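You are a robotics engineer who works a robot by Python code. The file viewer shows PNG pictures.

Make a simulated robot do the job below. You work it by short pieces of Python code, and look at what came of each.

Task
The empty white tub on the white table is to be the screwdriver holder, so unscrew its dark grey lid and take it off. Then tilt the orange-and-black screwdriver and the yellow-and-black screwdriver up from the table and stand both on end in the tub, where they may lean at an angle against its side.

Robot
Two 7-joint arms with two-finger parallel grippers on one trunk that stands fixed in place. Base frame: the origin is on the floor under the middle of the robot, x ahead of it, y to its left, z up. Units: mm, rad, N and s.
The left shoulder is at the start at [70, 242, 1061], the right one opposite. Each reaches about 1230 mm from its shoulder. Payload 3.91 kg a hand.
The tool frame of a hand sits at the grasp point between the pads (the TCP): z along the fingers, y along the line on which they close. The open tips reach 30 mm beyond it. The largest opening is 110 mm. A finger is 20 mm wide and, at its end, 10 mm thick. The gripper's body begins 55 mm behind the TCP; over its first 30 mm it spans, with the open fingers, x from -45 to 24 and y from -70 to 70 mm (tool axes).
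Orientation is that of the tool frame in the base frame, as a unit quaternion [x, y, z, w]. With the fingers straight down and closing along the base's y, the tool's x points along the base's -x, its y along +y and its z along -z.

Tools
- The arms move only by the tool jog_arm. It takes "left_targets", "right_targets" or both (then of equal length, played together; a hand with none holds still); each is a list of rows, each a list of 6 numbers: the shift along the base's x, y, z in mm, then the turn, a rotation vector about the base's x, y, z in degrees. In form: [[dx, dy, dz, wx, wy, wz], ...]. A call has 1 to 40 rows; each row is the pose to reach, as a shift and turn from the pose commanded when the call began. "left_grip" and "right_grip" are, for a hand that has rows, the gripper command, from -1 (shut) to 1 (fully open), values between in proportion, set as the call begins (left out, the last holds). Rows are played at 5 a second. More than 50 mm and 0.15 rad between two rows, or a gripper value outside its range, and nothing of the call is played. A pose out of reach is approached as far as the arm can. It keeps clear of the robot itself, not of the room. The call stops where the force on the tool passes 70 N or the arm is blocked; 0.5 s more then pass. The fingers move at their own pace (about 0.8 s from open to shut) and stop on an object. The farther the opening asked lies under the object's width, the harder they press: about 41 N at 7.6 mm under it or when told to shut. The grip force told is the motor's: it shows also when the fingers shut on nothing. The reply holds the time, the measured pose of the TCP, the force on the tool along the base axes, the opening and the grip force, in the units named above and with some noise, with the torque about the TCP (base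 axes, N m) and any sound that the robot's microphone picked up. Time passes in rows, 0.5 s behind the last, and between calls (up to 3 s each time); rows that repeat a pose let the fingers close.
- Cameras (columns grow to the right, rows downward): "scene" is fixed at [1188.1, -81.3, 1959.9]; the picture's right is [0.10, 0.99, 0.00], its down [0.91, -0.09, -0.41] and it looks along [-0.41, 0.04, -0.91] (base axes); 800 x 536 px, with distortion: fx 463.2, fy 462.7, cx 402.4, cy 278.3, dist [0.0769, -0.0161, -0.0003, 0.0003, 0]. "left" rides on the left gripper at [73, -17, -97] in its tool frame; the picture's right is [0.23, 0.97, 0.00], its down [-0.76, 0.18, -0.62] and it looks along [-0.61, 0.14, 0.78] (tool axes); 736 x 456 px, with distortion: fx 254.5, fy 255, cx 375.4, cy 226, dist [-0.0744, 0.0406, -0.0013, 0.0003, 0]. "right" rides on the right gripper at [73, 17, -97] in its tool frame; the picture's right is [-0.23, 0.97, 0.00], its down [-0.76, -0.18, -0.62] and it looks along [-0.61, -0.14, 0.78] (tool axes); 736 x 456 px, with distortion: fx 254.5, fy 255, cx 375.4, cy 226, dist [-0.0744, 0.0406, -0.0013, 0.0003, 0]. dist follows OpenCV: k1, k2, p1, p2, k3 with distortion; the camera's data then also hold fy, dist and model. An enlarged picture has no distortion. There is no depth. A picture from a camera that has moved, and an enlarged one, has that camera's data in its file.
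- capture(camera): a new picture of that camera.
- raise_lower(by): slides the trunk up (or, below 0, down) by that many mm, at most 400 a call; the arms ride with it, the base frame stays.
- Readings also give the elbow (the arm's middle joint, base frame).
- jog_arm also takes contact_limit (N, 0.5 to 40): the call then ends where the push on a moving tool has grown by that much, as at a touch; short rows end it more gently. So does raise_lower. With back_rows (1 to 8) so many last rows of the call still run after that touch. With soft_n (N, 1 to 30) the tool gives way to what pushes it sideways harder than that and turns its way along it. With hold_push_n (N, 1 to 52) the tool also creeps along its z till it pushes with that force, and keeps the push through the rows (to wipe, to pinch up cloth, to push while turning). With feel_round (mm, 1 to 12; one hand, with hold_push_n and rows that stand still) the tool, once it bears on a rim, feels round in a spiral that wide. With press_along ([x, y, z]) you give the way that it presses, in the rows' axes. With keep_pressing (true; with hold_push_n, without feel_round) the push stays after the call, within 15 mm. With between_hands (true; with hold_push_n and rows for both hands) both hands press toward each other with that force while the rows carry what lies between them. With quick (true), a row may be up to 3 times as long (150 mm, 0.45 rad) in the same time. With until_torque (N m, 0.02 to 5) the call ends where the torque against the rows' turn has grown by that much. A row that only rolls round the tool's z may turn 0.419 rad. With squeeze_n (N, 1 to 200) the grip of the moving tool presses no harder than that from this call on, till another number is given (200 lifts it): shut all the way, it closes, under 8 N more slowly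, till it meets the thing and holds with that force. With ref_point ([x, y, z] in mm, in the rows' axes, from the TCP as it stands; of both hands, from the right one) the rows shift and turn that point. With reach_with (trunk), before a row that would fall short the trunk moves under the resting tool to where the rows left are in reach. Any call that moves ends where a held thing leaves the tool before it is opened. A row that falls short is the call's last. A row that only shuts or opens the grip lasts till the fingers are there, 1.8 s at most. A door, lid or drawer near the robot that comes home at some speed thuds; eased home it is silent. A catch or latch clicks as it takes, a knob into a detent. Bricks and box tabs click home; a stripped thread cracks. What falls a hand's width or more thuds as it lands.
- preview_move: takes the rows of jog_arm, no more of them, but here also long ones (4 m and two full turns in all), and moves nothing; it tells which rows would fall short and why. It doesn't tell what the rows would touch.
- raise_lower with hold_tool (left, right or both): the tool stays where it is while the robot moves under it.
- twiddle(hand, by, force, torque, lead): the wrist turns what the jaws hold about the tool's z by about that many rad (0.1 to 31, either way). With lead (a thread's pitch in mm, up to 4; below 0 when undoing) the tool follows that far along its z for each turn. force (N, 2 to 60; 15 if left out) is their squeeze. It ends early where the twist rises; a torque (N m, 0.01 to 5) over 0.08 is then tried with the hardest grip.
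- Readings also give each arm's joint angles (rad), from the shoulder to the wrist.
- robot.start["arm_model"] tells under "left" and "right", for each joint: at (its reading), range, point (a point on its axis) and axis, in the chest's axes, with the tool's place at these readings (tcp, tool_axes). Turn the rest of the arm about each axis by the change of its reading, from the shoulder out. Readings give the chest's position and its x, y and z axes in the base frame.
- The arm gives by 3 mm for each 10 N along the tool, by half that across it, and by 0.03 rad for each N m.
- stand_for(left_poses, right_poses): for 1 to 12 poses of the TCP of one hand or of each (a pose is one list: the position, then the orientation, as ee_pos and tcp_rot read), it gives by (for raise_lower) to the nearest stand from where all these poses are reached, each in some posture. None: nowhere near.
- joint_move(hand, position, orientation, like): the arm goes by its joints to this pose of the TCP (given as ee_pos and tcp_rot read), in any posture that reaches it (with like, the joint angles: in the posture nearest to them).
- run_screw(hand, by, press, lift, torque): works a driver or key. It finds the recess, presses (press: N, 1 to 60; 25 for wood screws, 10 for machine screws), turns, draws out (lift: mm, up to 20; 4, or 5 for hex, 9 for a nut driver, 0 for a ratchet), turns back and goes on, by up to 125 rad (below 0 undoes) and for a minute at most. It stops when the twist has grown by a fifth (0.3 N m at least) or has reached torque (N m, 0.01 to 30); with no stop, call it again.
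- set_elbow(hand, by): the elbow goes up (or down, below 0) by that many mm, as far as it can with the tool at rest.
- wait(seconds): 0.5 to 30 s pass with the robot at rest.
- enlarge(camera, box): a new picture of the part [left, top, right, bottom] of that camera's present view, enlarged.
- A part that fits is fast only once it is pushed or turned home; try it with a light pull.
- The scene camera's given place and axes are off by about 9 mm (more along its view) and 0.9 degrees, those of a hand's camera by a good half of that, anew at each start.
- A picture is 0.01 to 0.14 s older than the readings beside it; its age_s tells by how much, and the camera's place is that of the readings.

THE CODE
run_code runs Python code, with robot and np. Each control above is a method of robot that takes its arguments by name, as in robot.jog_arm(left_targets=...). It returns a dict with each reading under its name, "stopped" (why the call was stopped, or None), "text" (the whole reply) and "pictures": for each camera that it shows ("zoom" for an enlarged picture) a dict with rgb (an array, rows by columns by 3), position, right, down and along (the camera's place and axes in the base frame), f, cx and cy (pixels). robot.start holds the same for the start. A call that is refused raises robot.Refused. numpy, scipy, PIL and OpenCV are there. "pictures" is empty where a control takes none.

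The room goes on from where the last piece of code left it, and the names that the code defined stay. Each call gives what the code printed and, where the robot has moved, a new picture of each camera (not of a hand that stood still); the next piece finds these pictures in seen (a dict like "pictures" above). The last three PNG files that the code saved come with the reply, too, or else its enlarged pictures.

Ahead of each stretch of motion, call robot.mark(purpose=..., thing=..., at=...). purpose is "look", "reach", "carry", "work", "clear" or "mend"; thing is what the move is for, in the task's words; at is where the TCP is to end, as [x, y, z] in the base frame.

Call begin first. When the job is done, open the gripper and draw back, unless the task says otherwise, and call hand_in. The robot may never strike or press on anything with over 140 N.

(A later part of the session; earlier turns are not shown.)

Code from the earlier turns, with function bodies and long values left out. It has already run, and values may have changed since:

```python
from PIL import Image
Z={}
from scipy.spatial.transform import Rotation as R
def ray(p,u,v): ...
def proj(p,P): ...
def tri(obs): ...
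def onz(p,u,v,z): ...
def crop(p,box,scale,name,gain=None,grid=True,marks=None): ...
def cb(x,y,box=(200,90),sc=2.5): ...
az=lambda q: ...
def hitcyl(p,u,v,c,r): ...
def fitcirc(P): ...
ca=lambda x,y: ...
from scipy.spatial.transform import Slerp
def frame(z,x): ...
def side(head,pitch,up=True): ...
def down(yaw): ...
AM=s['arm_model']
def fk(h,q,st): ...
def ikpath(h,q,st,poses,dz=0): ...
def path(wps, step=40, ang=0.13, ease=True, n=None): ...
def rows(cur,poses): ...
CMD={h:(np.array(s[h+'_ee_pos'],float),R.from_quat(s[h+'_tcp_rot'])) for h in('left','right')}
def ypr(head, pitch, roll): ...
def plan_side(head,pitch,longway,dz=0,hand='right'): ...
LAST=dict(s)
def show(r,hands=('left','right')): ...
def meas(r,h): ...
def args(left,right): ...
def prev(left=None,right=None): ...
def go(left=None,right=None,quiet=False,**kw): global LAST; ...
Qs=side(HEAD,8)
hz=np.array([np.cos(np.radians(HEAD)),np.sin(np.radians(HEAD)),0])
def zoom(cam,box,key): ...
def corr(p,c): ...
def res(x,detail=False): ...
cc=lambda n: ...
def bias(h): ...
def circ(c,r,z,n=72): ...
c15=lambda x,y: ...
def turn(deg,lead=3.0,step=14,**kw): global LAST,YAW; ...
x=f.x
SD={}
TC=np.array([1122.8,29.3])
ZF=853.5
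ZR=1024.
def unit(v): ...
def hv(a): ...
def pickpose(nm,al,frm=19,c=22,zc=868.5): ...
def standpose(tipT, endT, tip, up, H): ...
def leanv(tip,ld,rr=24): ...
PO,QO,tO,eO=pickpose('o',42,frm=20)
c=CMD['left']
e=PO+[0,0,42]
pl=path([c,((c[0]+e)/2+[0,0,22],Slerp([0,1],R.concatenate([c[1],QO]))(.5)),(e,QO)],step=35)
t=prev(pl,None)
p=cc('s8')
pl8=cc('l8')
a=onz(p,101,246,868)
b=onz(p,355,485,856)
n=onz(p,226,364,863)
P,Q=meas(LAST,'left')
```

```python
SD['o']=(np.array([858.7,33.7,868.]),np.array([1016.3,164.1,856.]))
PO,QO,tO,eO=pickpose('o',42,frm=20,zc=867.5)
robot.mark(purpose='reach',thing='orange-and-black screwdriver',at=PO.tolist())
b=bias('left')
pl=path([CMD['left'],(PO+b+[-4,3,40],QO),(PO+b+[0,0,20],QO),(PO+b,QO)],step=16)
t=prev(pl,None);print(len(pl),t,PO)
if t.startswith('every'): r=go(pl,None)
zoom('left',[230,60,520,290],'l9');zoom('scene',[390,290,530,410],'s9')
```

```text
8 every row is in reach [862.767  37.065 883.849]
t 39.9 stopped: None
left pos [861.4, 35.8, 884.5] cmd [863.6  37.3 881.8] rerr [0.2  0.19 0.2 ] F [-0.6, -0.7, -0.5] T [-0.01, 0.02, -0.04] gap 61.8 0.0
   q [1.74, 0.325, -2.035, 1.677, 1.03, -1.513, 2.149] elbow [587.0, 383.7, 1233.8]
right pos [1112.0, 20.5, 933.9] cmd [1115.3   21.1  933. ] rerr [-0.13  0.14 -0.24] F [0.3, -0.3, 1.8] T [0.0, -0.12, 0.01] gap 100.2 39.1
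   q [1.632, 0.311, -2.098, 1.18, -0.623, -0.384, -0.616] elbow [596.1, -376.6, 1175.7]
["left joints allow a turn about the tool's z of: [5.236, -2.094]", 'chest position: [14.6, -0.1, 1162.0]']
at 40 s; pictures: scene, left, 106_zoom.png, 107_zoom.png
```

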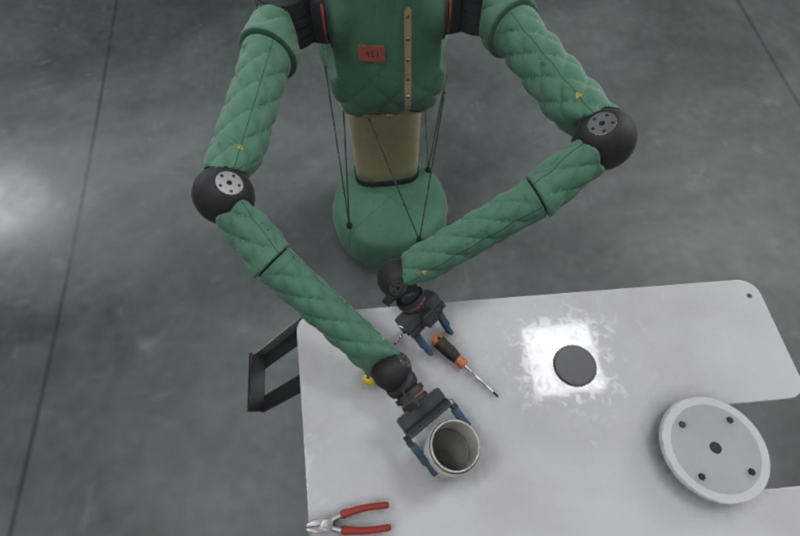

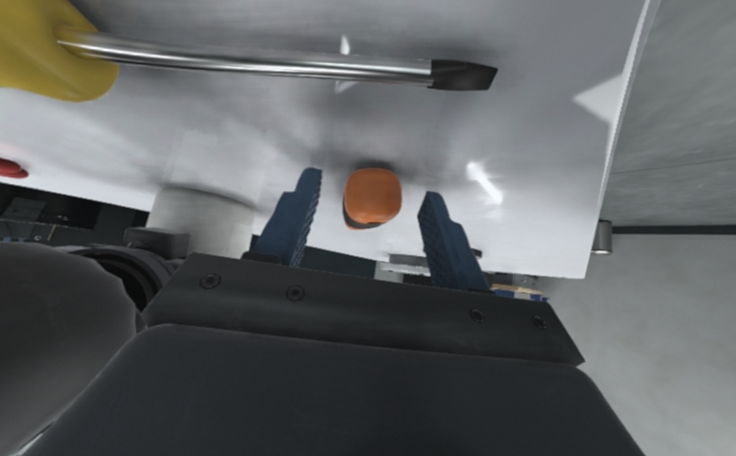

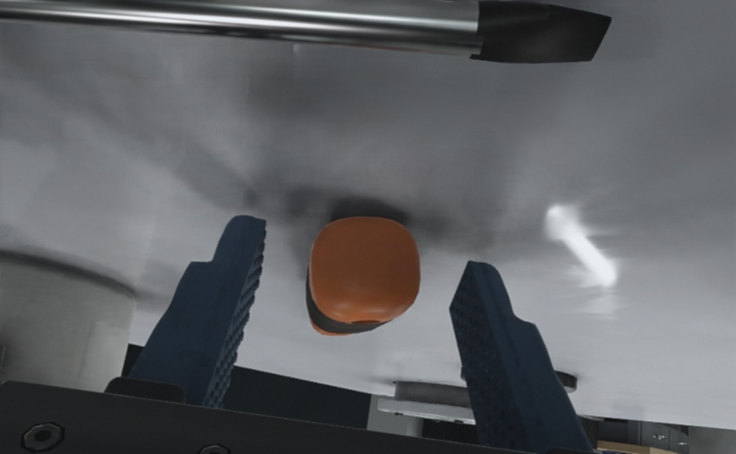

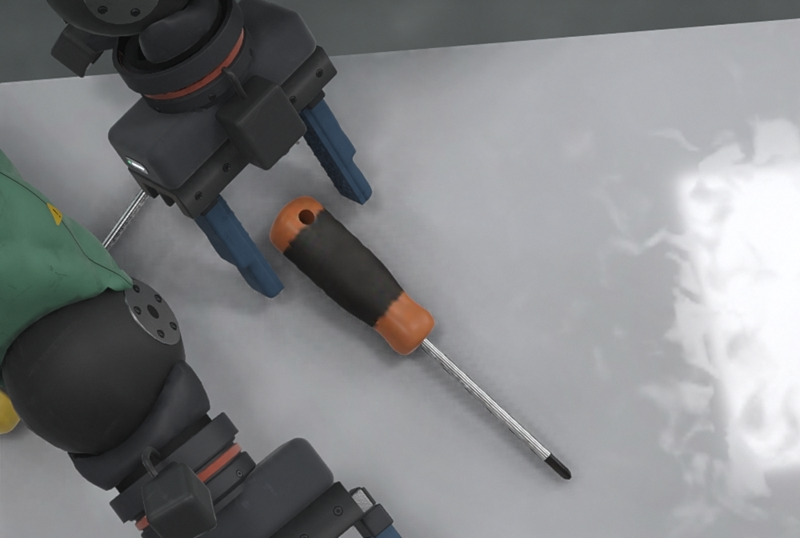

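```python
r=go([(CMD['left'][0]+[1.3,1.2,0],QO)],None,left_grip=-1)
P,Q=meas(r,'left');tO=Q.inv().apply(SD['o'][1]-P);eO=Q.inv().apply(SD['o'][0]+[0,0,1.5]-P);print(tO,eO)
HL=-70
U=standpose(tO,eO,np.r_[TC,ZR+28]+hv(100)*6,unit(hv(100)*.1+[0,0,1]),HL)
g=Slerp([0,1],R.concatenate([QO,U[1]]));c=CMD['left'][0]
pl=path([CMD['left'],(c+[0,8,45],g(.04)),(np.array([940,95,1110.]),g(.48)),(np.array([1060,95,1245.]),g(.85)),U],step=34,ang=.11)
for P,Q in pl: print(P.round(),(P+Q.apply(tO)).round(),round(np.linalg.norm((P+Q.apply(tO))[:2]-TC)))
t=prev(pl,None);print(len(pl),t)
tipsok=all((k[2]>855) and (k[2]>ZR+15 or np.linalg.norm(k[:2]-TC)>85) for k in [P+Q.apply(tO)-bias('left') for P,Q in pl]);print(tipsok)
if t.startswith('every') and tipsok and 26<r['left_finger_gap']<37:
    robot.mark(purpose='carry',thing='orange-and-black screwdriver',at=[1116,72,1046])
    r=go(pl,None)
    zoom('left',[230,100,520,290],'l10');zoom('scene',[395,385,555,495],'s10')
```

```text
t 40.7 stopped: None
left pos [862.9, 36.9, 883.1] cmd [864.9  38.5 881.8] rerr [0.11 0.43 0.19] F [-0.1, -0.5, 0.0] T [-0.05, 0.06, -0.04] gap 32.3 40.5
   q [1.738, 0.326, -2.035, 1.674, 1.03, -1.51, 2.145] elbow [589.7, 382.1, 1229.6]
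right pos [1112.0, 20.5, 933.9] cmd [1115.3   21.1  933. ] rerr [-0.13  0.14 -0.24] F [-0.4, 0.8, 2.7] T [-0.06, -0.04, 0.01] gap 100.2 39.7
   q [1.632, 0.311, -2.098, 1.178, -0.623, -0.384, -0.616] elbow [596.1, -376.6, 1175.7]
["left joints allow a turn about the tool's z of: [5.236, -2.094]", 'chest position: [14.6, -0.2, 1162.0]']
[-130.654   -0.631  152.889] [12.991  0.145  6.637]
[865.  42. 900.] [1017.  170.  869.] 176
[865.  48. 932.] [1012.  179.  892.] 186
[868.  55. 960.] [1006.  189.  903.] 198
[874.  63. 986.] [1003.  199.  913.] 207
[ 883.   71. 1010.] [1003.  206.  921.] 214
[ 894.   79. 1033.] [1004.  212.  929.] 218
[ 907.   86. 1056.] [1006.  214.  936.] 218
[ 920.   92. 1078.] [1010.  213.  944.] 215
[ 934.   95. 1100.] [1013.  207.  953.] 209
[ 947.   95. 1123.] [1017.  197.  964.] 199
[ 963.   95. 1148.] [1023.  185.  979.] 185
[ 981.   95. 1175.] [1032.  172.  996.] 169
[1001.   95. 1201.] [1043.  157. 1014.] 151
[1021.   95. 1222.] [1055.  141. 1030.] 131
[1042.   95. 1238.] [1068.  125. 1041.] 110
[1062.   95. 1245.] [1082.  107. 1046.] 88
[1082.   88. 1248.] [1097.   83. 1048.] 59
[1103.   75. 1250.] [1113.   51. 1051.] 24
[1114.   68. 1250.] [1122.   35. 1052.] 6
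19 every row is in reach
True
t 45.5 stopped: None
left pos [1112.7, 68.2, 1250.4] cmd [1113.6   67.9 1250.3] rerr [-0.03  0.14  0.03] F [-0.7, -0.1, -0.6] T [0.05, -0.01, -0.01] gap 32.3 41.0
   q [1.7, 0.281, -1.272, 0.691, 2.025, -1.26, 2.33] elbow [593.8, 360.1, 1242.0]
right pos [1111.9, 21.1, 933.9] cmd [1115.3   21.1  933. ] rerr [-0.13  0.14 -0.24] F [0.0, -0.2, 2.4] T [-0.06, -0.16, 0.03] gap 100.2 38.8
   q [1.635, 0.311, -2.1, 1.183, -0.62, -0.387, -0.62] elbow [593.7, -375.3, 1177.6]
["left joints allow a turn about the tool's z of: [5.236, -0.698]", 'chest position: [16.3, -0.1, 1163.0]']
at 46 s; pictures: scene, left, 112_zoom.png, 113_zoom.png
```

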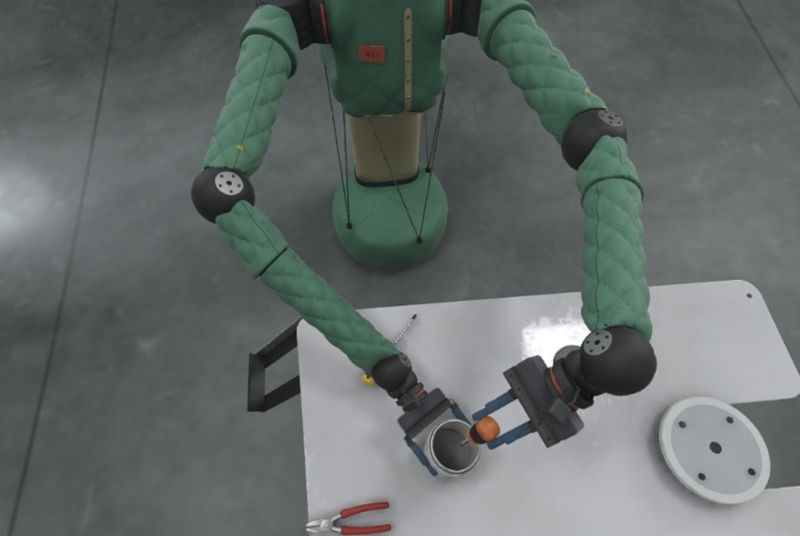

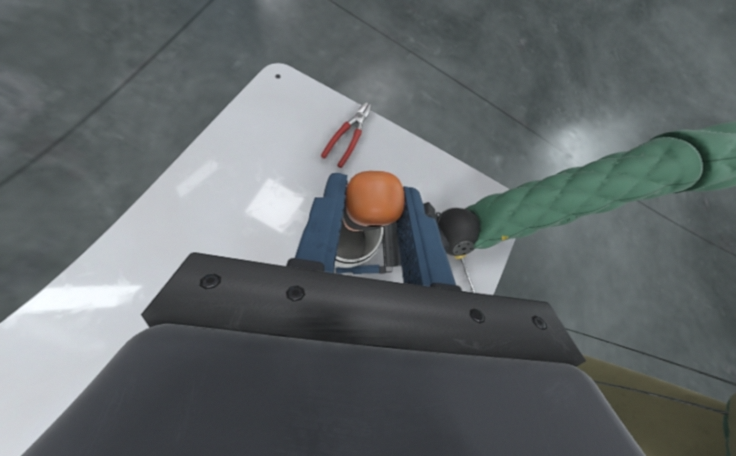

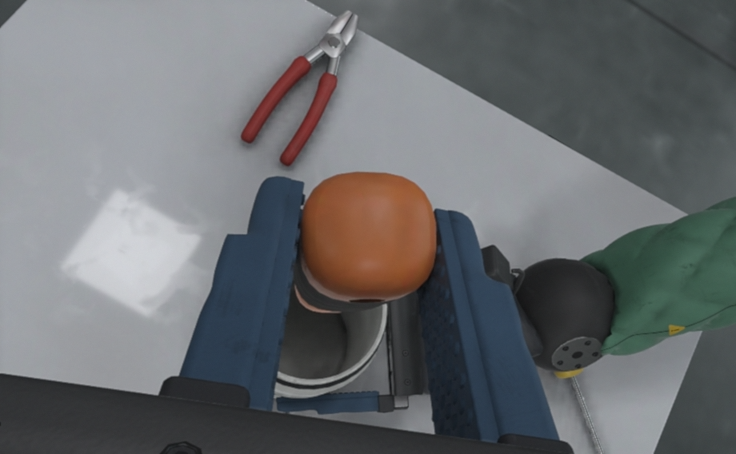

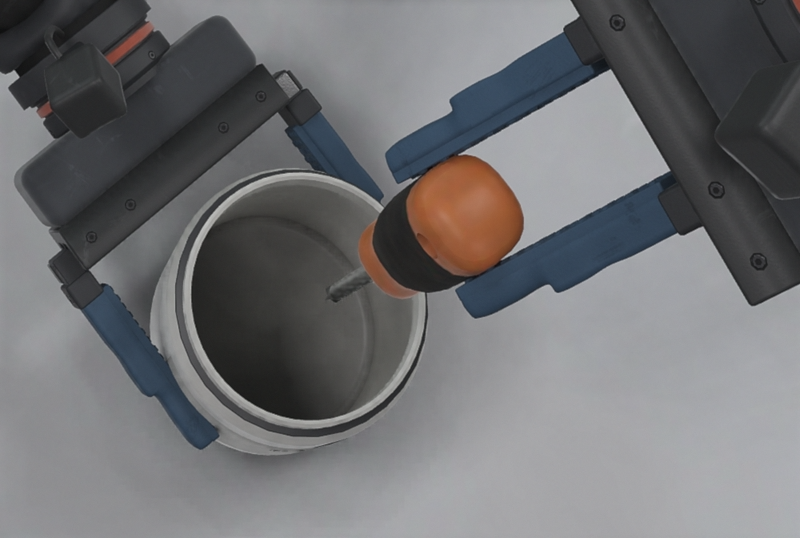

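```python
p=cc('s10');P,Q=meas(LAST,'left')
print(proj(p,P+Q.apply([tO,eO])),onz(p,327,295,1052),P+Q.apply(tO))
print('inner',fitcirc([onz(p,*q,1024) for q in [(300,178),(191,295),(310,420),(225,212),(385,385),(228,385),(417,320)]]))
def fingerpts(gap):
    return np.array([[x,sg*(gap/2+y),z] for sg in(-1,1) for x in np.linspace(-10,10,5) for z in np.linspace(-40,30,36) for y in np.linspace(0,10 if z>3 else 15,4)])
def rimclear(P,Q,gap):
    W=P+Q.apply(fingerpts(gap));rr=np.linalg.norm(W[:,:2]-TC,axis=1)
    dr=np.maximum(np.maximum(42.5-rr,rr-46.8),0);dz=np.maximum(W[:,2]-ZR,0)
    return np.hypot(dr,dz).min().round(1),(W[:,2].min()-ZR).round(1)
for ld in (90,100,110):
    for off in (0,7,14):
        tip=np.r_[TC,ZF]-hv(ld)*off;F=standpose(tO,eO,tip,leanv(tip,ld,23),HL)
        print(ld,off,F[0],rimclear(*F,33),rimclear(*F,42),rimclear(*F,46))
```

```text
[[331.2   283.469]
 [476.677 199.221]] [1124.294   33.202 1052.   ] [1120.397   35.399 1052.131]
inner (array([1121.959,   27.888,   43.779]), np.float64(0.6077551387667341))
90 0 [1118.072   69.096 1050.578] (np.float64(0.9), np.float64(-1.2)) (np.float64(0.0), np.float64(-1.4)) (np.float64(0.0), np.float64(-1.5))
90 7 [1118.045   69.952 1048.827] (np.float64(0.1), np.float64(-2.6)) (np.float64(0.0), np.float64(-2.9)) (np.float64(0.0), np.float64(-3.0))
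90 14 [1118.012   70.621 1046.794] (np.float64(0.0), np.float64(-4.3)) (np.float64(0.0), np.float64(-4.6)) (np.float64(0.0), np.float64(-4.8))
100 0 [1113.453   68.691 1050.494] (np.float64(3.1), np.float64(-0.6)) (np.float64(0.5), np.float64(-0.7)) (np.float64(0.0), np.float64(-0.7))
100 7 [1113.29    69.534 1048.717] (np.float64(2.2), np.float64(-1.8)) (np.float64(0.0), np.float64(-2.0)) (np.float64(0.0), np.float64(-2.0))
100 14 [1113.154   70.194 1046.658] (np.float64(1.2), np.float64(-3.3)) (np.float64(0.0), np.float64(-3.5)) (np.float64(0.0), np.float64(-3.6))
110 0 [1108.979   67.492 1050.467] (np.float64(5.5), np.float64(0.1)) (np.float64(3.1), np.float64(0.0)) (np.float64(1.8), np.float64(0.0))
110 7 [1108.685   68.3   1048.682] (np.float64(4.6), np.float64(-1.0)) (np.float64(2.3), np.float64(-1.0)) (np.float64(1.3), np.float64(-1.0))
110 14 [1108.454   68.934 1046.614] (np.float64(3.6), np.float64(-2.3)) (np.float64(1.3), np.float64(-2.3)) (np.float64(0.5), np.float64(-2.4))
at 46 s; pictures: none, as the robot has not moved
```

```python
TC=np.array([1122.0,28.0])
tO=Q.inv().apply(onz(p,327,295,1052)-P)
eO=Q.inv().apply(onz(p,474,208,(P+Q.apply(eO))[2])-P);print(tO,eO)
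ld=106;tip=np.r_[TC,ZF]-hv(ld)*7;F=standpose(tO,eO,tip,leanv(tip,ld,22.5),HL);print(F[0],rimclear(*F,33),rimclear(*F,42))
b=bias('left')
robot.mark(purpose='carry',thing='orange-and-black screwdriver',at=F[0].tolist())
pl=path([CMD['left'],(F[0]+b+[0,0,9],F[1])],step=24)
t=prev(pl,None);print(len(pl),t)
if t.startswith('every'):
    r=go(pl,None)
    if not r['stopped']:
        c=CMD['left'];dxy=(F[0]-meas(r,'left')[0])*[1,1,0];QF=c[1];BF=bias('left')
        r=go([(c[0]+dxy*min(1,d/4)-[0,0,d],c[1]) for d in (2,4,5.5,7,8,9,10,11,12,13,14,15,16)],None,contact_limit=2)
zoom('left',[230,100,520,290],'l11');zoom('scene',[395,385,555,495],'s11')
```

```text
[-128.514   -3.531  155.543] [14.307 -1.673  8.142]
[1107.332   68.336 1049.028] (np.float64(3.7), np.float64(-1.3)) (np.float64(1.4), np.float64(-1.4))
9 every row is in reach
t 47.8 stopped: None
left pos [1107.0, 66.4, 1058.9] cmd [1108.2   68.  1057.9] rerr [ 0.37  0.16 -0.31] F [-0.1, 0.1, -0.2] T [0.02, 0.0, -0.02] gap 32.3 40.8
   q [1.471, 0.375, -1.274, 0.885, 2.023, -1.044, 2.26] elbow [585.8, 406.7, 1126.9]
right pos [1112.1, 21.1, 933.9] cmd [1115.3   21.1  933. ] rerr [-0.08 -0.01 -0.24] F [-0.6, 0.2, 3.8] T [-0.03, -0.06, -0.03] gap 100.2 39.1
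   q [1.632, 0.311, -2.098, 1.182, -0.623, -0.386, -0.618] elbow [593.7, -375.3, 1177.6]
["left joints allow a turn about the tool's z of: [5.236, -0.873]", 'chest position: [15.9, 0.8, 1162.9]']
t 49.9 stopped: stopped in row 8 (left hand): the force on the tool changed by as much as was asked; the commanded pose now lies on the row's line, as far along as the tool got
left pos [1106.4, 68.2, 1049.4] cmd [1106.4   68.2 1049.4] rerr [0. 0. 0.] F [0.0, 0.5, 0.0] T [0.01, -0.05, 0.02] gap 32.3 40.9
   q [1.461, 0.377, -1.269, 0.887, 2.019, -1.038, 2.253] elbow [583.2, 408.0, 1121.7]
right pos [1111.9, 20.8, 933.9] cmd [1115.3   21.1  933. ] rerr [-0.1   0.07 -0.22] F [0.3, 1.5, 4.3] T [0.0, -0.06, 0.0] gap 100.2 39.5
   q [1.63, 0.312, -2.096, 1.182, -0.628, -0.386, -0.618] elbow [592.6, -377.2, 1176.4]
["left joints allow a turn about the tool's z of: [5.236, -0.873]", 'chest position: [15.8, 1.0, 1162.9]', "stopped in row 8 (left hand): the force on the tool changed by as much as was asked; the commanded pose now lies on the row's line, as far along as the tool got"]
at 50 s; pictures: scene, left, 118_zoom.png, 119_zoom.png
```

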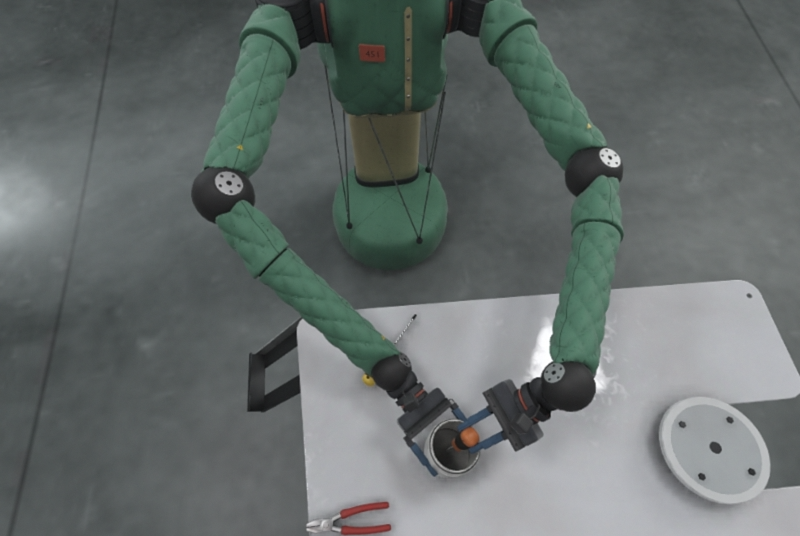

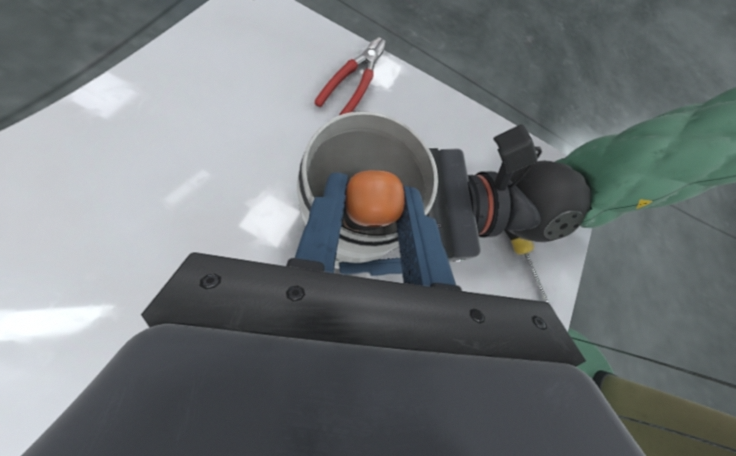

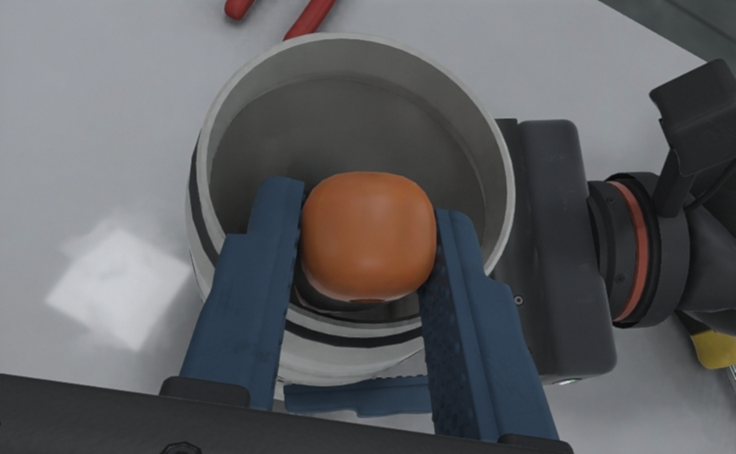

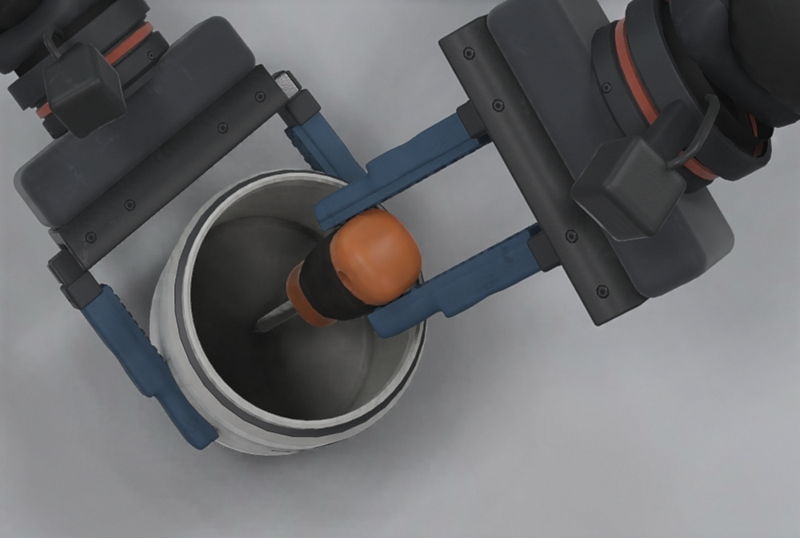

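```python
CMD['left']=(meas(LAST,'left')[0]+BF,QF)
c=CMD['left'];zt=QF.apply([0,0,1])
e=c[0]+[-70,150,110]
robot.mark(purpose='clear',thing='orange-and-black screwdriver',at=e.tolist())
pl=[c,c,c]+[(c[0]-zt*d+[0,0,d*.3],QF) for d in (4,14,30)]
pl+=path([pl[-1],(e,QF)],step=34)
r=go(pl,None,left_grip=-0.2)
zoom('scene',[395,385,555,495],'s12')
def handpts(gap,sy=1):
    g=lambda xs,ys,zs:np.array(np.meshgrid(np.linspace(*xs),np.linspace(*ys),np.linspace(*zs))).reshape(3,-1).T
    return np.r_[g((-10,10,3),(gap/2,gap/2+10,2),(-55,30,12)),g((-10,10,3),(-gap/2-10,-gap/2,2),(-55,30,12)),g((-24,24,4),(-72,72,11),(-115,-55,5)),g((-47,-20,3),(-18,18,3),(-100,-55,4)),g((55,100,4),(17*sy-22,17*sy+22,3),(-130,-82,4)),g((-45,45,4),(-45,45,4),(-235,-115,6))]
def clear(P,Q,gap):
    W=P+Q.apply(handpts(gap));dr=np.maximum(np.linalg.norm(W[:,:2]-TC,axis=1)-52.3,0);dz=np.maximum(W[:,2]-1060,0)
    return round(float(np.hypot(dr,dz).min())),round(float(W[:,2].min()))
for al in (25,35):
    PY,QY,tY,eY=pickpose('y',al,frm=24,zc=867.5)
    c=CMD['right'];g=Slerp([0,1],R.concatenate([Qs,QY]))
    back=(c[0]-hz*72+[0,0,8],Qs)
    pr=path([c,back],step=24)+path([back,(np.array([985,-85,950.]),g(.45)),(PY+[0,0,42],QY)],step=34,ang=.13)
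    print(al,len(pr),np.degrees((QY*Qs.inv()).magnitude()),prev(None,pr));print([clear(*k,110) for k in pr])
    print(ikpath('right',LAST['right_joint angles'],LAST,[c]+pr)[::3])
    for H in (20,30,40):
        tip=np.r_[TC,ZF]-hv(235)*7;up=leanv(tip,235)
        F=standpose(tY,eY,tip,up,H);U=standpose(tY,eY,np.r_[TC,ZR+30]+hv(235)*20,up,H)
        p2=pr[1::2]+[pr[-1],(PY,QY),pr[-1]]+path([pr[-1],U],ease=False)+[F]
        print(H,len(p2),prev(None,p2))
```

```text
t 53.0 stopped: None
left pos [1037.4, 220.9, 1159.4] cmd [1037.6  219.8 1158.4] rerr [ 0.09  0.04 -0.26] F [-0.7, -0.3, 0.3] T [-0.02, -0.01, 0.0] gap 44.0 0.1
   q [1.527, 0.649, -1.227, 1.133, 2.063, -1.157, 2.334] elbow [522.5, 542.1, 1155.4]
right pos [1111.8, 20.6, 933.9] cmd [1115.3   21.1  933. ] rerr [-0.14  0.14 -0.4 ] F [-1.2, 0.1, 3.2] T [-0.01, -0.07, -0.01] gap 100.2 38.7
   q [1.63, 0.314, -2.094, 1.18, -0.628, -0.382, -0.616] elbow [592.5, -381.3, 1176.5]
["left joints allow a turn about the tool's z of: [5.236, -0.698]", 'chest position: [14.1, 1.3, 1162.6]']
25 21 122.55322125082289 every row is in reach
[(0, 896), (2, 898), (9, 900), (21, 902), (23, 906), (30, 914), (37, 915), (45, 911), (53, 908), (59, 904), (65, 902), (70, 900), (76, 899), (82, 898), (88, 898), (94, 899), (101, 898), (105, 898), (107, 897), (110, 898), (111, 898)]
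[[   1.598    0.301   -2.064    1.13    -0.679   -0.351   -0.588  601.728 -371.534 1158.008    0.   ]
 [   1.66     0.39    -2.123    1.317   -0.607   -0.436   -0.645  587.277 -418.704 1187.742    0.   ]
 [   1.806    0.401   -2.279    1.453   -0.258   -0.437   -0.713  576.242 -427.033 1256.919    0.   ]
 [   2.046    0.269   -2.581    1.525    0.3     -0.271   -0.681  558.735 -366.911 1374.538    0.   ]
 [   2.206   -0.031   -2.976    1.492    0.723    0.145   -0.483  533.095 -219.219 1452.797    0.   ]
 [   2.188   -0.246   -3.278    1.383    0.765    0.64    -0.099  526.26  -114.908 1436.       0.   ]
 [   2.095   -0.271   -3.402    1.223    0.697    1.058    0.221  547.487 -106.658 1392.656    0.   ]
 [   1.99    -0.232   -3.441    1.054    0.664    1.383    0.454  573.566 -128.604 1344.299    0.   ]]
20 29 every row is in reach
30 29 every row is in reach
40 30 every row is in reach
35 22 130.0594711080859 every row is in reach
[(0, 896), (2, 898), (9, 900), (21, 902), (23, 906), (29, 914), (37, 915), (44, 910), (52, 906), (58, 903), (64, 900), (69, 898), (74, 897), (79, 897), (85, 897), (91, 897), (97, 896), (102, 895), (104, 895), (107, 896), (111, 897), (111, 897)]
[[   1.598    0.301   -2.064    1.13    -0.679   -0.351   -0.588  601.728 -371.534 1158.008    0.   ]
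 [   1.66     0.39    -2.123    1.317   -0.607   -0.436   -0.645  587.277 -418.704 1187.742    0.   ]
 [   1.802    0.402   -2.273    1.447   -0.272   -0.42    -0.706  576.299 -427.765 1255.148    0.   ]
 [   2.039    0.275   -2.575    1.51     0.256   -0.225   -0.654  559.56  -369.603 1371.012    0.   ]
 [   2.189    0.017   -2.932    1.47     0.61     0.183   -0.437  538.219 -243.211 1445.457    0.   ]
 [   2.179   -0.158   -3.186    1.353    0.658    0.655   -0.096  536.022 -158.222 1436.445    0.   ]
 [   2.09    -0.183   -3.295    1.188    0.617    1.076    0.199  557.01  -149.106 1393.989    0.   ]
 [   1.959   -0.144   -3.33     0.979    0.602    1.47     0.467  586.161 -171.517 1330.484    0.   ]]
20 30 every row is in reach
30 30 every row is in reach
40 31 right hand would fall short: row 30, 31 (row 30: joint 7 at its end (1 is at the shoulder); short by 3.0 mm and 0.017 rad; another posture of the arm reaches the last pose; with reach_with the robot looks for a place from which the rows are in reach)
at 53 s; pictures: scene, left, 122_zoom.png
```

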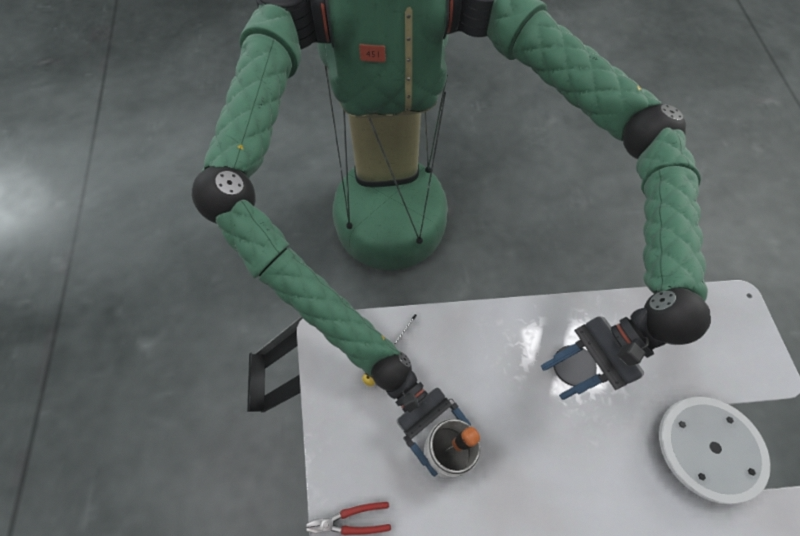

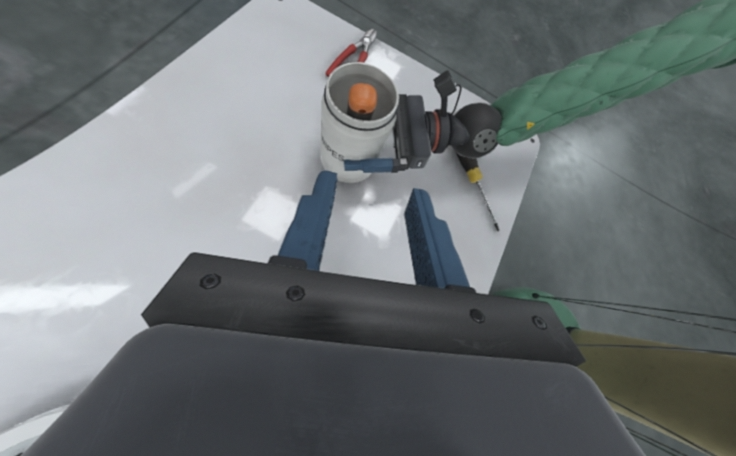

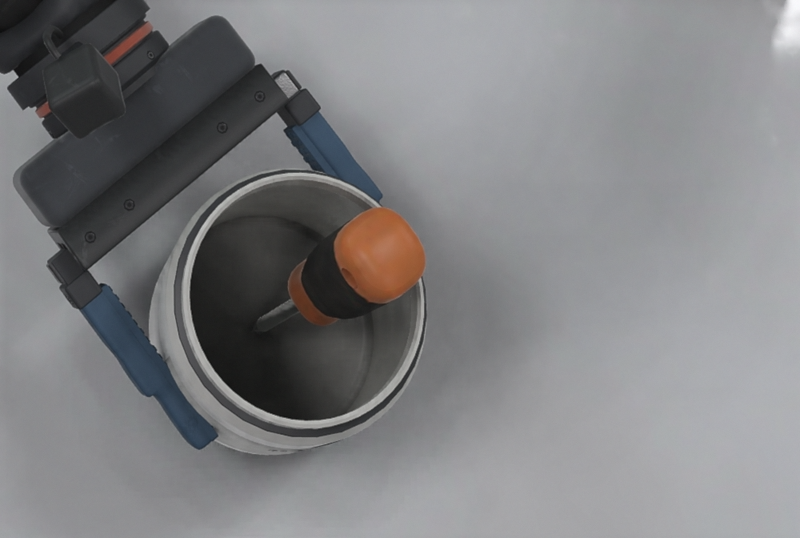

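```python
AL=28
PY,QY,tY,eY=pickpose('y',AL,frm=24,zc=867.5,c=21.5)
c=CMD['right']
back=(c[0]-hz*72+[0,0,10],Qs)
p1=[c,c]+[(c[0]-hz*d+[0,0,d*10/72],Qs) for d in (6,22,46,72)]
p2=path([back,(np.array([992,-75,958.]),side(18,64)),(PY+[0,0,44],QY)],step=34,ang=.13)
t=prev(None,p1+p2);print(len(p2),t);cl=[clear(*k,110) for k in p2];print(cl)
sim=ikpath('right',LAST['right_joint angles'],LAST,p1+p2);print(sim[::3])
if t.startswith('every') and min(k[0] for k in cl)>15 and min(k[1] for k in cl)>893 and sim[-1,5]<0:
    robot.mark(purpose='clear',thing='white tub',at=back[0].tolist())
    r=go(None,p1,right_grip=1)
    if not r['stopped']:
        robot.mark(purpose='reach',thing='yellow-and-black screwdriver',at=PY.tolist())
        r=go(None,p2,right_grip=0.12)
        zoom('right',[230,60,520,290],'r13');zoom('scene',[320,300,520,490],'s13')
```

```text
19 every row is in reach
[(23, 910), (29, 921), (37, 927), (45, 927), (53, 926), (62, 926), (71, 926), (65, 927), (68, 924), (75, 921), (86, 918), (91, 916), (90, 914), (90, 911), (92, 908), (96, 905), (101, 902), (108, 900), (111, 899)]
[[   1.598    0.301   -2.064    1.13    -0.679   -0.351   -0.588  601.728 -371.534 1158.008    0.   ]
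 [   1.626    0.338   -2.092    1.211   -0.642   -0.388   -0.614  596.395 -391.415 1171.775    0.   ]
 [   1.735    0.408   -2.202    1.4     -0.469   -0.439   -0.701  580.586 -429.143 1223.371    0.   ]
 [   2.042    0.22    -2.609    1.47     0.119   -0.229   -0.757  564.462 -341.61  1374.79     0.   ]
 [   2.199   -0.104   -3.01     1.424    0.428    0.196   -0.593  532.93  -181.017 1447.469    0.   ]
 [   2.187   -0.258   -3.227    1.33     0.496    0.597   -0.313  525.043 -107.179 1434.289    0.   ]
 [   2.131   -0.276   -3.325    1.231    0.532    0.92    -0.026  537.958 -101.369 1408.354    0.   ]
 [   2.054   -0.241   -3.374    1.118    0.57     1.211    0.249  559.829 -121.361 1374.403    0.   ]
 [   1.98    -0.19    -3.387    1.022    0.622    1.421    0.481  579.112 -148.569 1340.32     0.   ]]
at 53 s; pictures: scene
```

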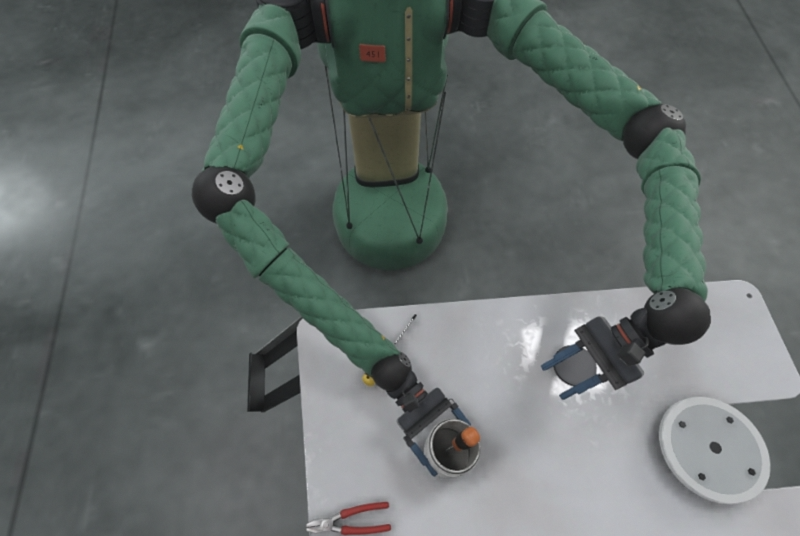

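```python
def ikfix(h,q,st,poses,j3):
    q=np.array(q,float);out=[];idx=[0,1,3,4,5,6]
    for P,Q in poses:
        q[2]+=np.clip(j3-q[2],-.02,.02)
        for it in range(40):
            p,r,pts,ax=fk(h,q,st);e=np.r_[(P-p)/500,(Q*r.inv()).as_rotvec()]
            if np.linalg.norm(e)<1e-4:break
            J=np.vstack([np.cross(ax,p-pts).T/500,ax.T])[:,idx]
            dq=J.T@np.linalg.solve(J@J.T+1e-4*np.eye(6),e);q[idx]+=dq*min(1,.2/np.abs(dq).max())
        out.append(np.r_[q,pts[3],np.linalg.norm(e)])
    return np.array(out)
sim=ikfix('right',LAST['right_joint angles'],LAST,p1+p2,-2.0);print(sim[::2])
rg=np.array(AM['right']['range'])
ok=(sim[:,:7]>rg[:,0]).all() and (sim[:,:7]<rg[:,1]).all();print(ok)
if ok:
    robot.mark(purpose='clear',thing='white tub',at=back[0].tolist())
    r=go(None,p1,right_grip=1)
    if not r['stopped']:
        robot.mark(purpose='reach',thing='yellow-and-black screwdriver',at=PY.tolist())
        r=go(None,p2,right_grip=0.12)
        zoom('right',[230,60,520,290],'r13');zoom('scene',[320,300,520,490],'s13')
```

```text
[[   1.602    0.299   -2.074    1.13    -0.682   -0.355   -0.576  602.013 -370.438 1160.117    0.   ]
 [   1.587    0.321   -2.034    1.153   -0.653   -0.348   -0.645  599.152 -381.337 1153.345    0.   ]
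 [   1.591    0.409   -2.       1.292   -0.563   -0.385   -0.789  585.219 -426.056 1156.307    0.   ]
 [   1.621    0.469   -2.       1.4     -0.34    -0.387   -0.999  573.207 -456.418 1171.158    0.   ]
 [   1.69     0.493   -2.       1.46     0.484   -0.401   -1.703  566.091 -468.552 1205.128    0.   ]
 [   1.746    0.491   -2.       1.466    1.065   -0.559   -2.158  563.629 -467.11  1232.668    0.   ]
 [   1.784    0.464   -2.       1.424    1.41    -0.776   -2.384  566.341 -454.091 1251.879    0.   ]
 [   1.798    0.435   -2.       1.358    1.623   -0.969   -2.433  570.932 -439.316 1260.064    0.   ]
 [   1.796    0.423   -2.       1.299    1.79    -1.095   -2.354  573.291 -433.358 1259.914    0.   ]
 [   1.784    0.413   -2.       1.23     1.946   -1.214   -2.265  576.376 -428.047 1254.158    0.   ]
 [   1.761    0.404   -2.       1.156    2.095   -1.324   -2.164  579.812 -423.734 1243.215    0.   ]
 [   1.731    0.398   -2.       1.079    2.238   -1.421   -2.052  583.133 -420.604 1227.728    0.   ]
 [   1.703    0.395   -2.       1.022    2.345   -1.485   -1.959  585.261 -419.07  1213.601    0.   ]]
True
t 56.0 stopped: None
left pos [1037.6, 221.3, 1158.3] cmd [1037.6  219.8 1158.4] rerr [ 0.09  0.04 -0.26] F [0.6, 0.2, -0.2] T [-0.01, -0.01, -0.01] gap 44.0 0.1
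   q [1.525, 0.651, -1.225, 1.133, 2.063, -1.159, 2.332] elbow [520.4, 542.3, 1157.1]
right pos [1049.3, -20.9, 946.2] cmd [1054.3  -17.   943. ] rerr [-0.24  0.28 -0.16] F [-0.2, 0.8, 0.3] T [0.01, -0.02, 0.01] gap 110.0 0.0
   q [1.716, 0.436, -2.162, 1.426, -0.555, -0.485, -0.682] elbow [566.3, -442.8, 1214.3]
["right joints allow a turn about the tool's z of: [6.283, -2.793]", 'chest position: [13.5, 2.4, 1162.7]']
t 61.2 stopped: None
left pos [1037.8, 220.8, 1158.0] cmd [1037.6  219.8 1158.4] rerr [ 0.09  0.04 -0.26] F [0.1, -0.1, 0.8] T [0.04, 0.0, -0.01] gap 44.0 0.1
   q [1.525, 0.651, -1.223, 1.134, 2.063, -1.159, 2.332] elbow [521.4, 545.7, 1155.5]
right pos [943.6, -136.0, 929.5] cmd [ 947.2 -132.9  930.5] rerr [-0.08  0.6   0.39] F [0.9, -0.2, -0.9] T [-0.02, 0.02, -0.01] gap 61.4 0.0
   q [1.738, 0.414, -2.042, 1.075, 2.374, -1.464, -1.957] elbow [573.8, -426.8, 1231.2]
["right joints allow a turn about the tool's z of: [5.061, -1.047]", 'chest position: [14.0, 2.2, 1163.1]']
at 61 s; pictures: scene, right, 136_zoom.png, 137_zoom.png
```

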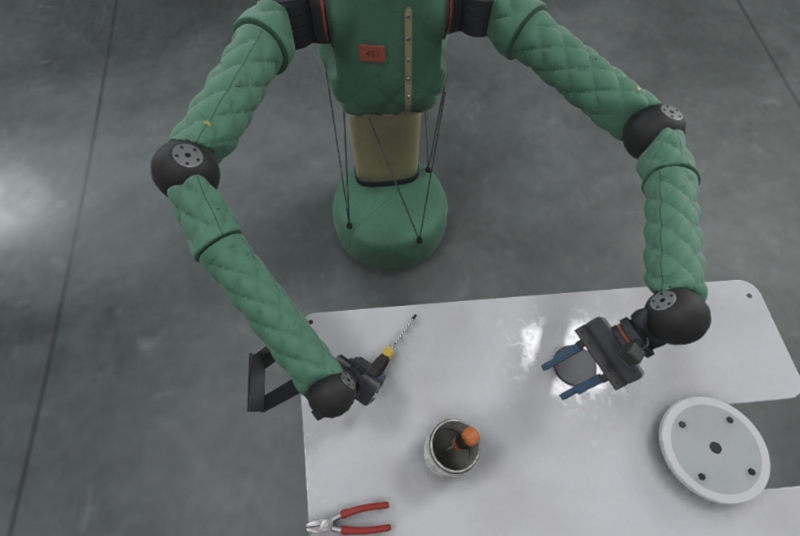

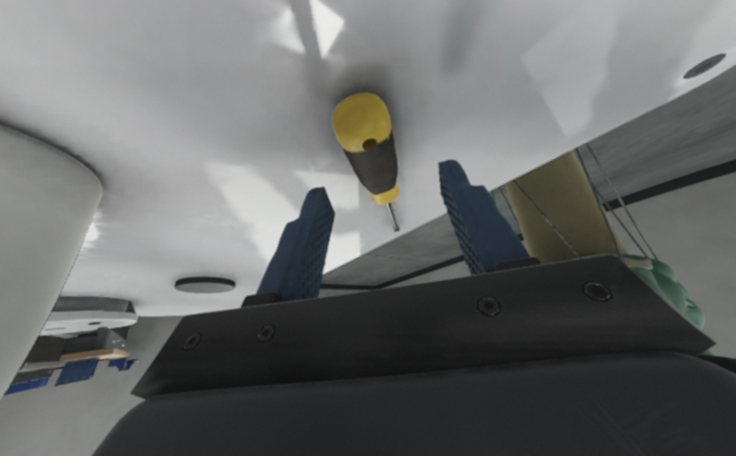

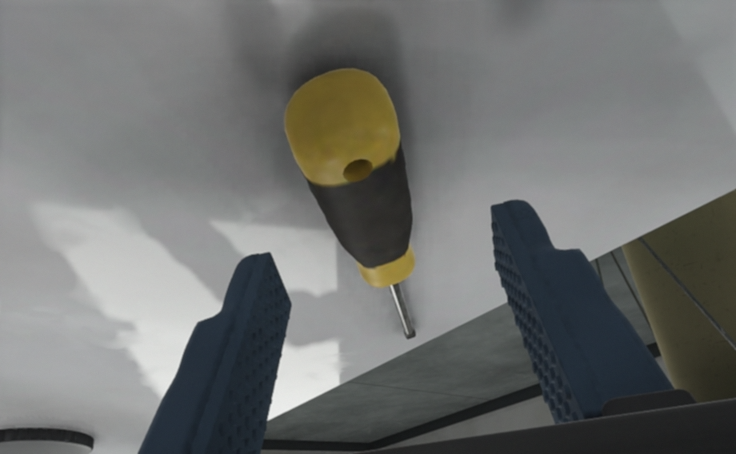

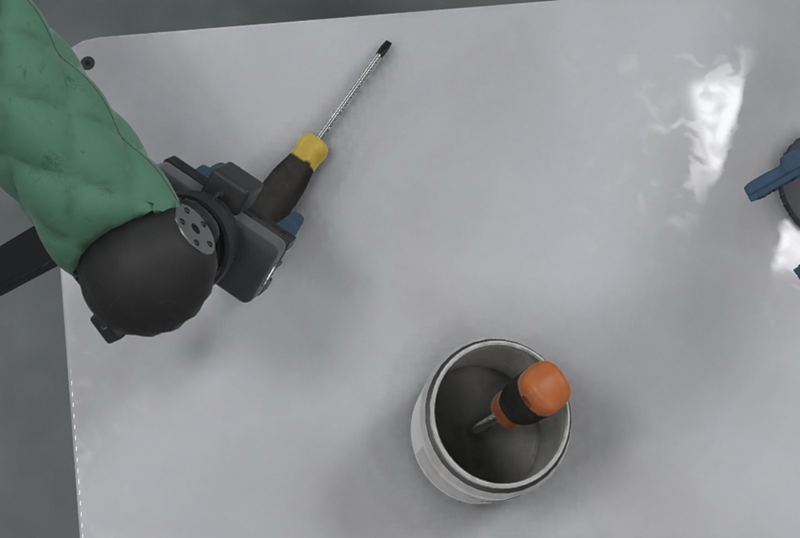

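```python
p=cc('s13');q=cc('r13')
print('tip',onz(p,388,42,856),tri([(p,388,42),(q,411,336)]),SD['y'][1]);print('hole',onz(q,358,170,884),x[27:].reshape(-1,3)[1])
b=bias('right');print(b)
if np.linalg.norm(onz(p,388,42,856)-SD['y'][1])<3:
    pr=path([CMD['right'],(PY+b+[0,0,22],QY),(PY+b,QY)],step=12)
    r=go(None,pr)
    zoom('right',[230,60,520,290],'r14');zoom('scene',[405,400,510,490],'s14');zoom('left',[295,45,435,195],'l14')
```

```text
tip [792.156  -2.449 856.   ] (array([792.2,  -1.8, 854.2]), [0.9, 0.9]) [791.807  -1.521 856.   ]
hole [ 945.3  -137.76  884.  ] [ 941.728 -133.443  884.239]
[3.579 3.136 0.983]
t 62.5 stopped: None
left pos [1038.0, 221.2, 1156.9] cmd [1037.6  219.8 1158.4] rerr [ 0.09  0.04 -0.26] F [-0.3, 1.0, -0.4] T [0.04, -0.01, -0.02] gap 44.0 0.0
   q [1.524, 0.653, -1.223, 1.136, 2.063, -1.159, 2.332] elbow [521.4, 545.7, 1155.5]
right pos [947.2, -132.3, 886.7] cmd [ 950.8 -129.7  887.5] rerr [-0.08  0.6   0.39] F [-0.1, 1.0, 0.1] T [0.01, -0.01, 0.06] gap 61.4 0.1
   q [1.688, 0.391, -2.046, 1.037, 2.36, -1.436, -1.981] elbow [582.3, -421.6, 1206.5]
["right joints allow a turn about the tool's z of: [5.236, -1.047]", 'chest position: [14.1, 2.3, 1163.7]']
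at 62 s; pictures: scene, right, 140_zoom.png, 141_zoom.png, 142_zoom.png
```

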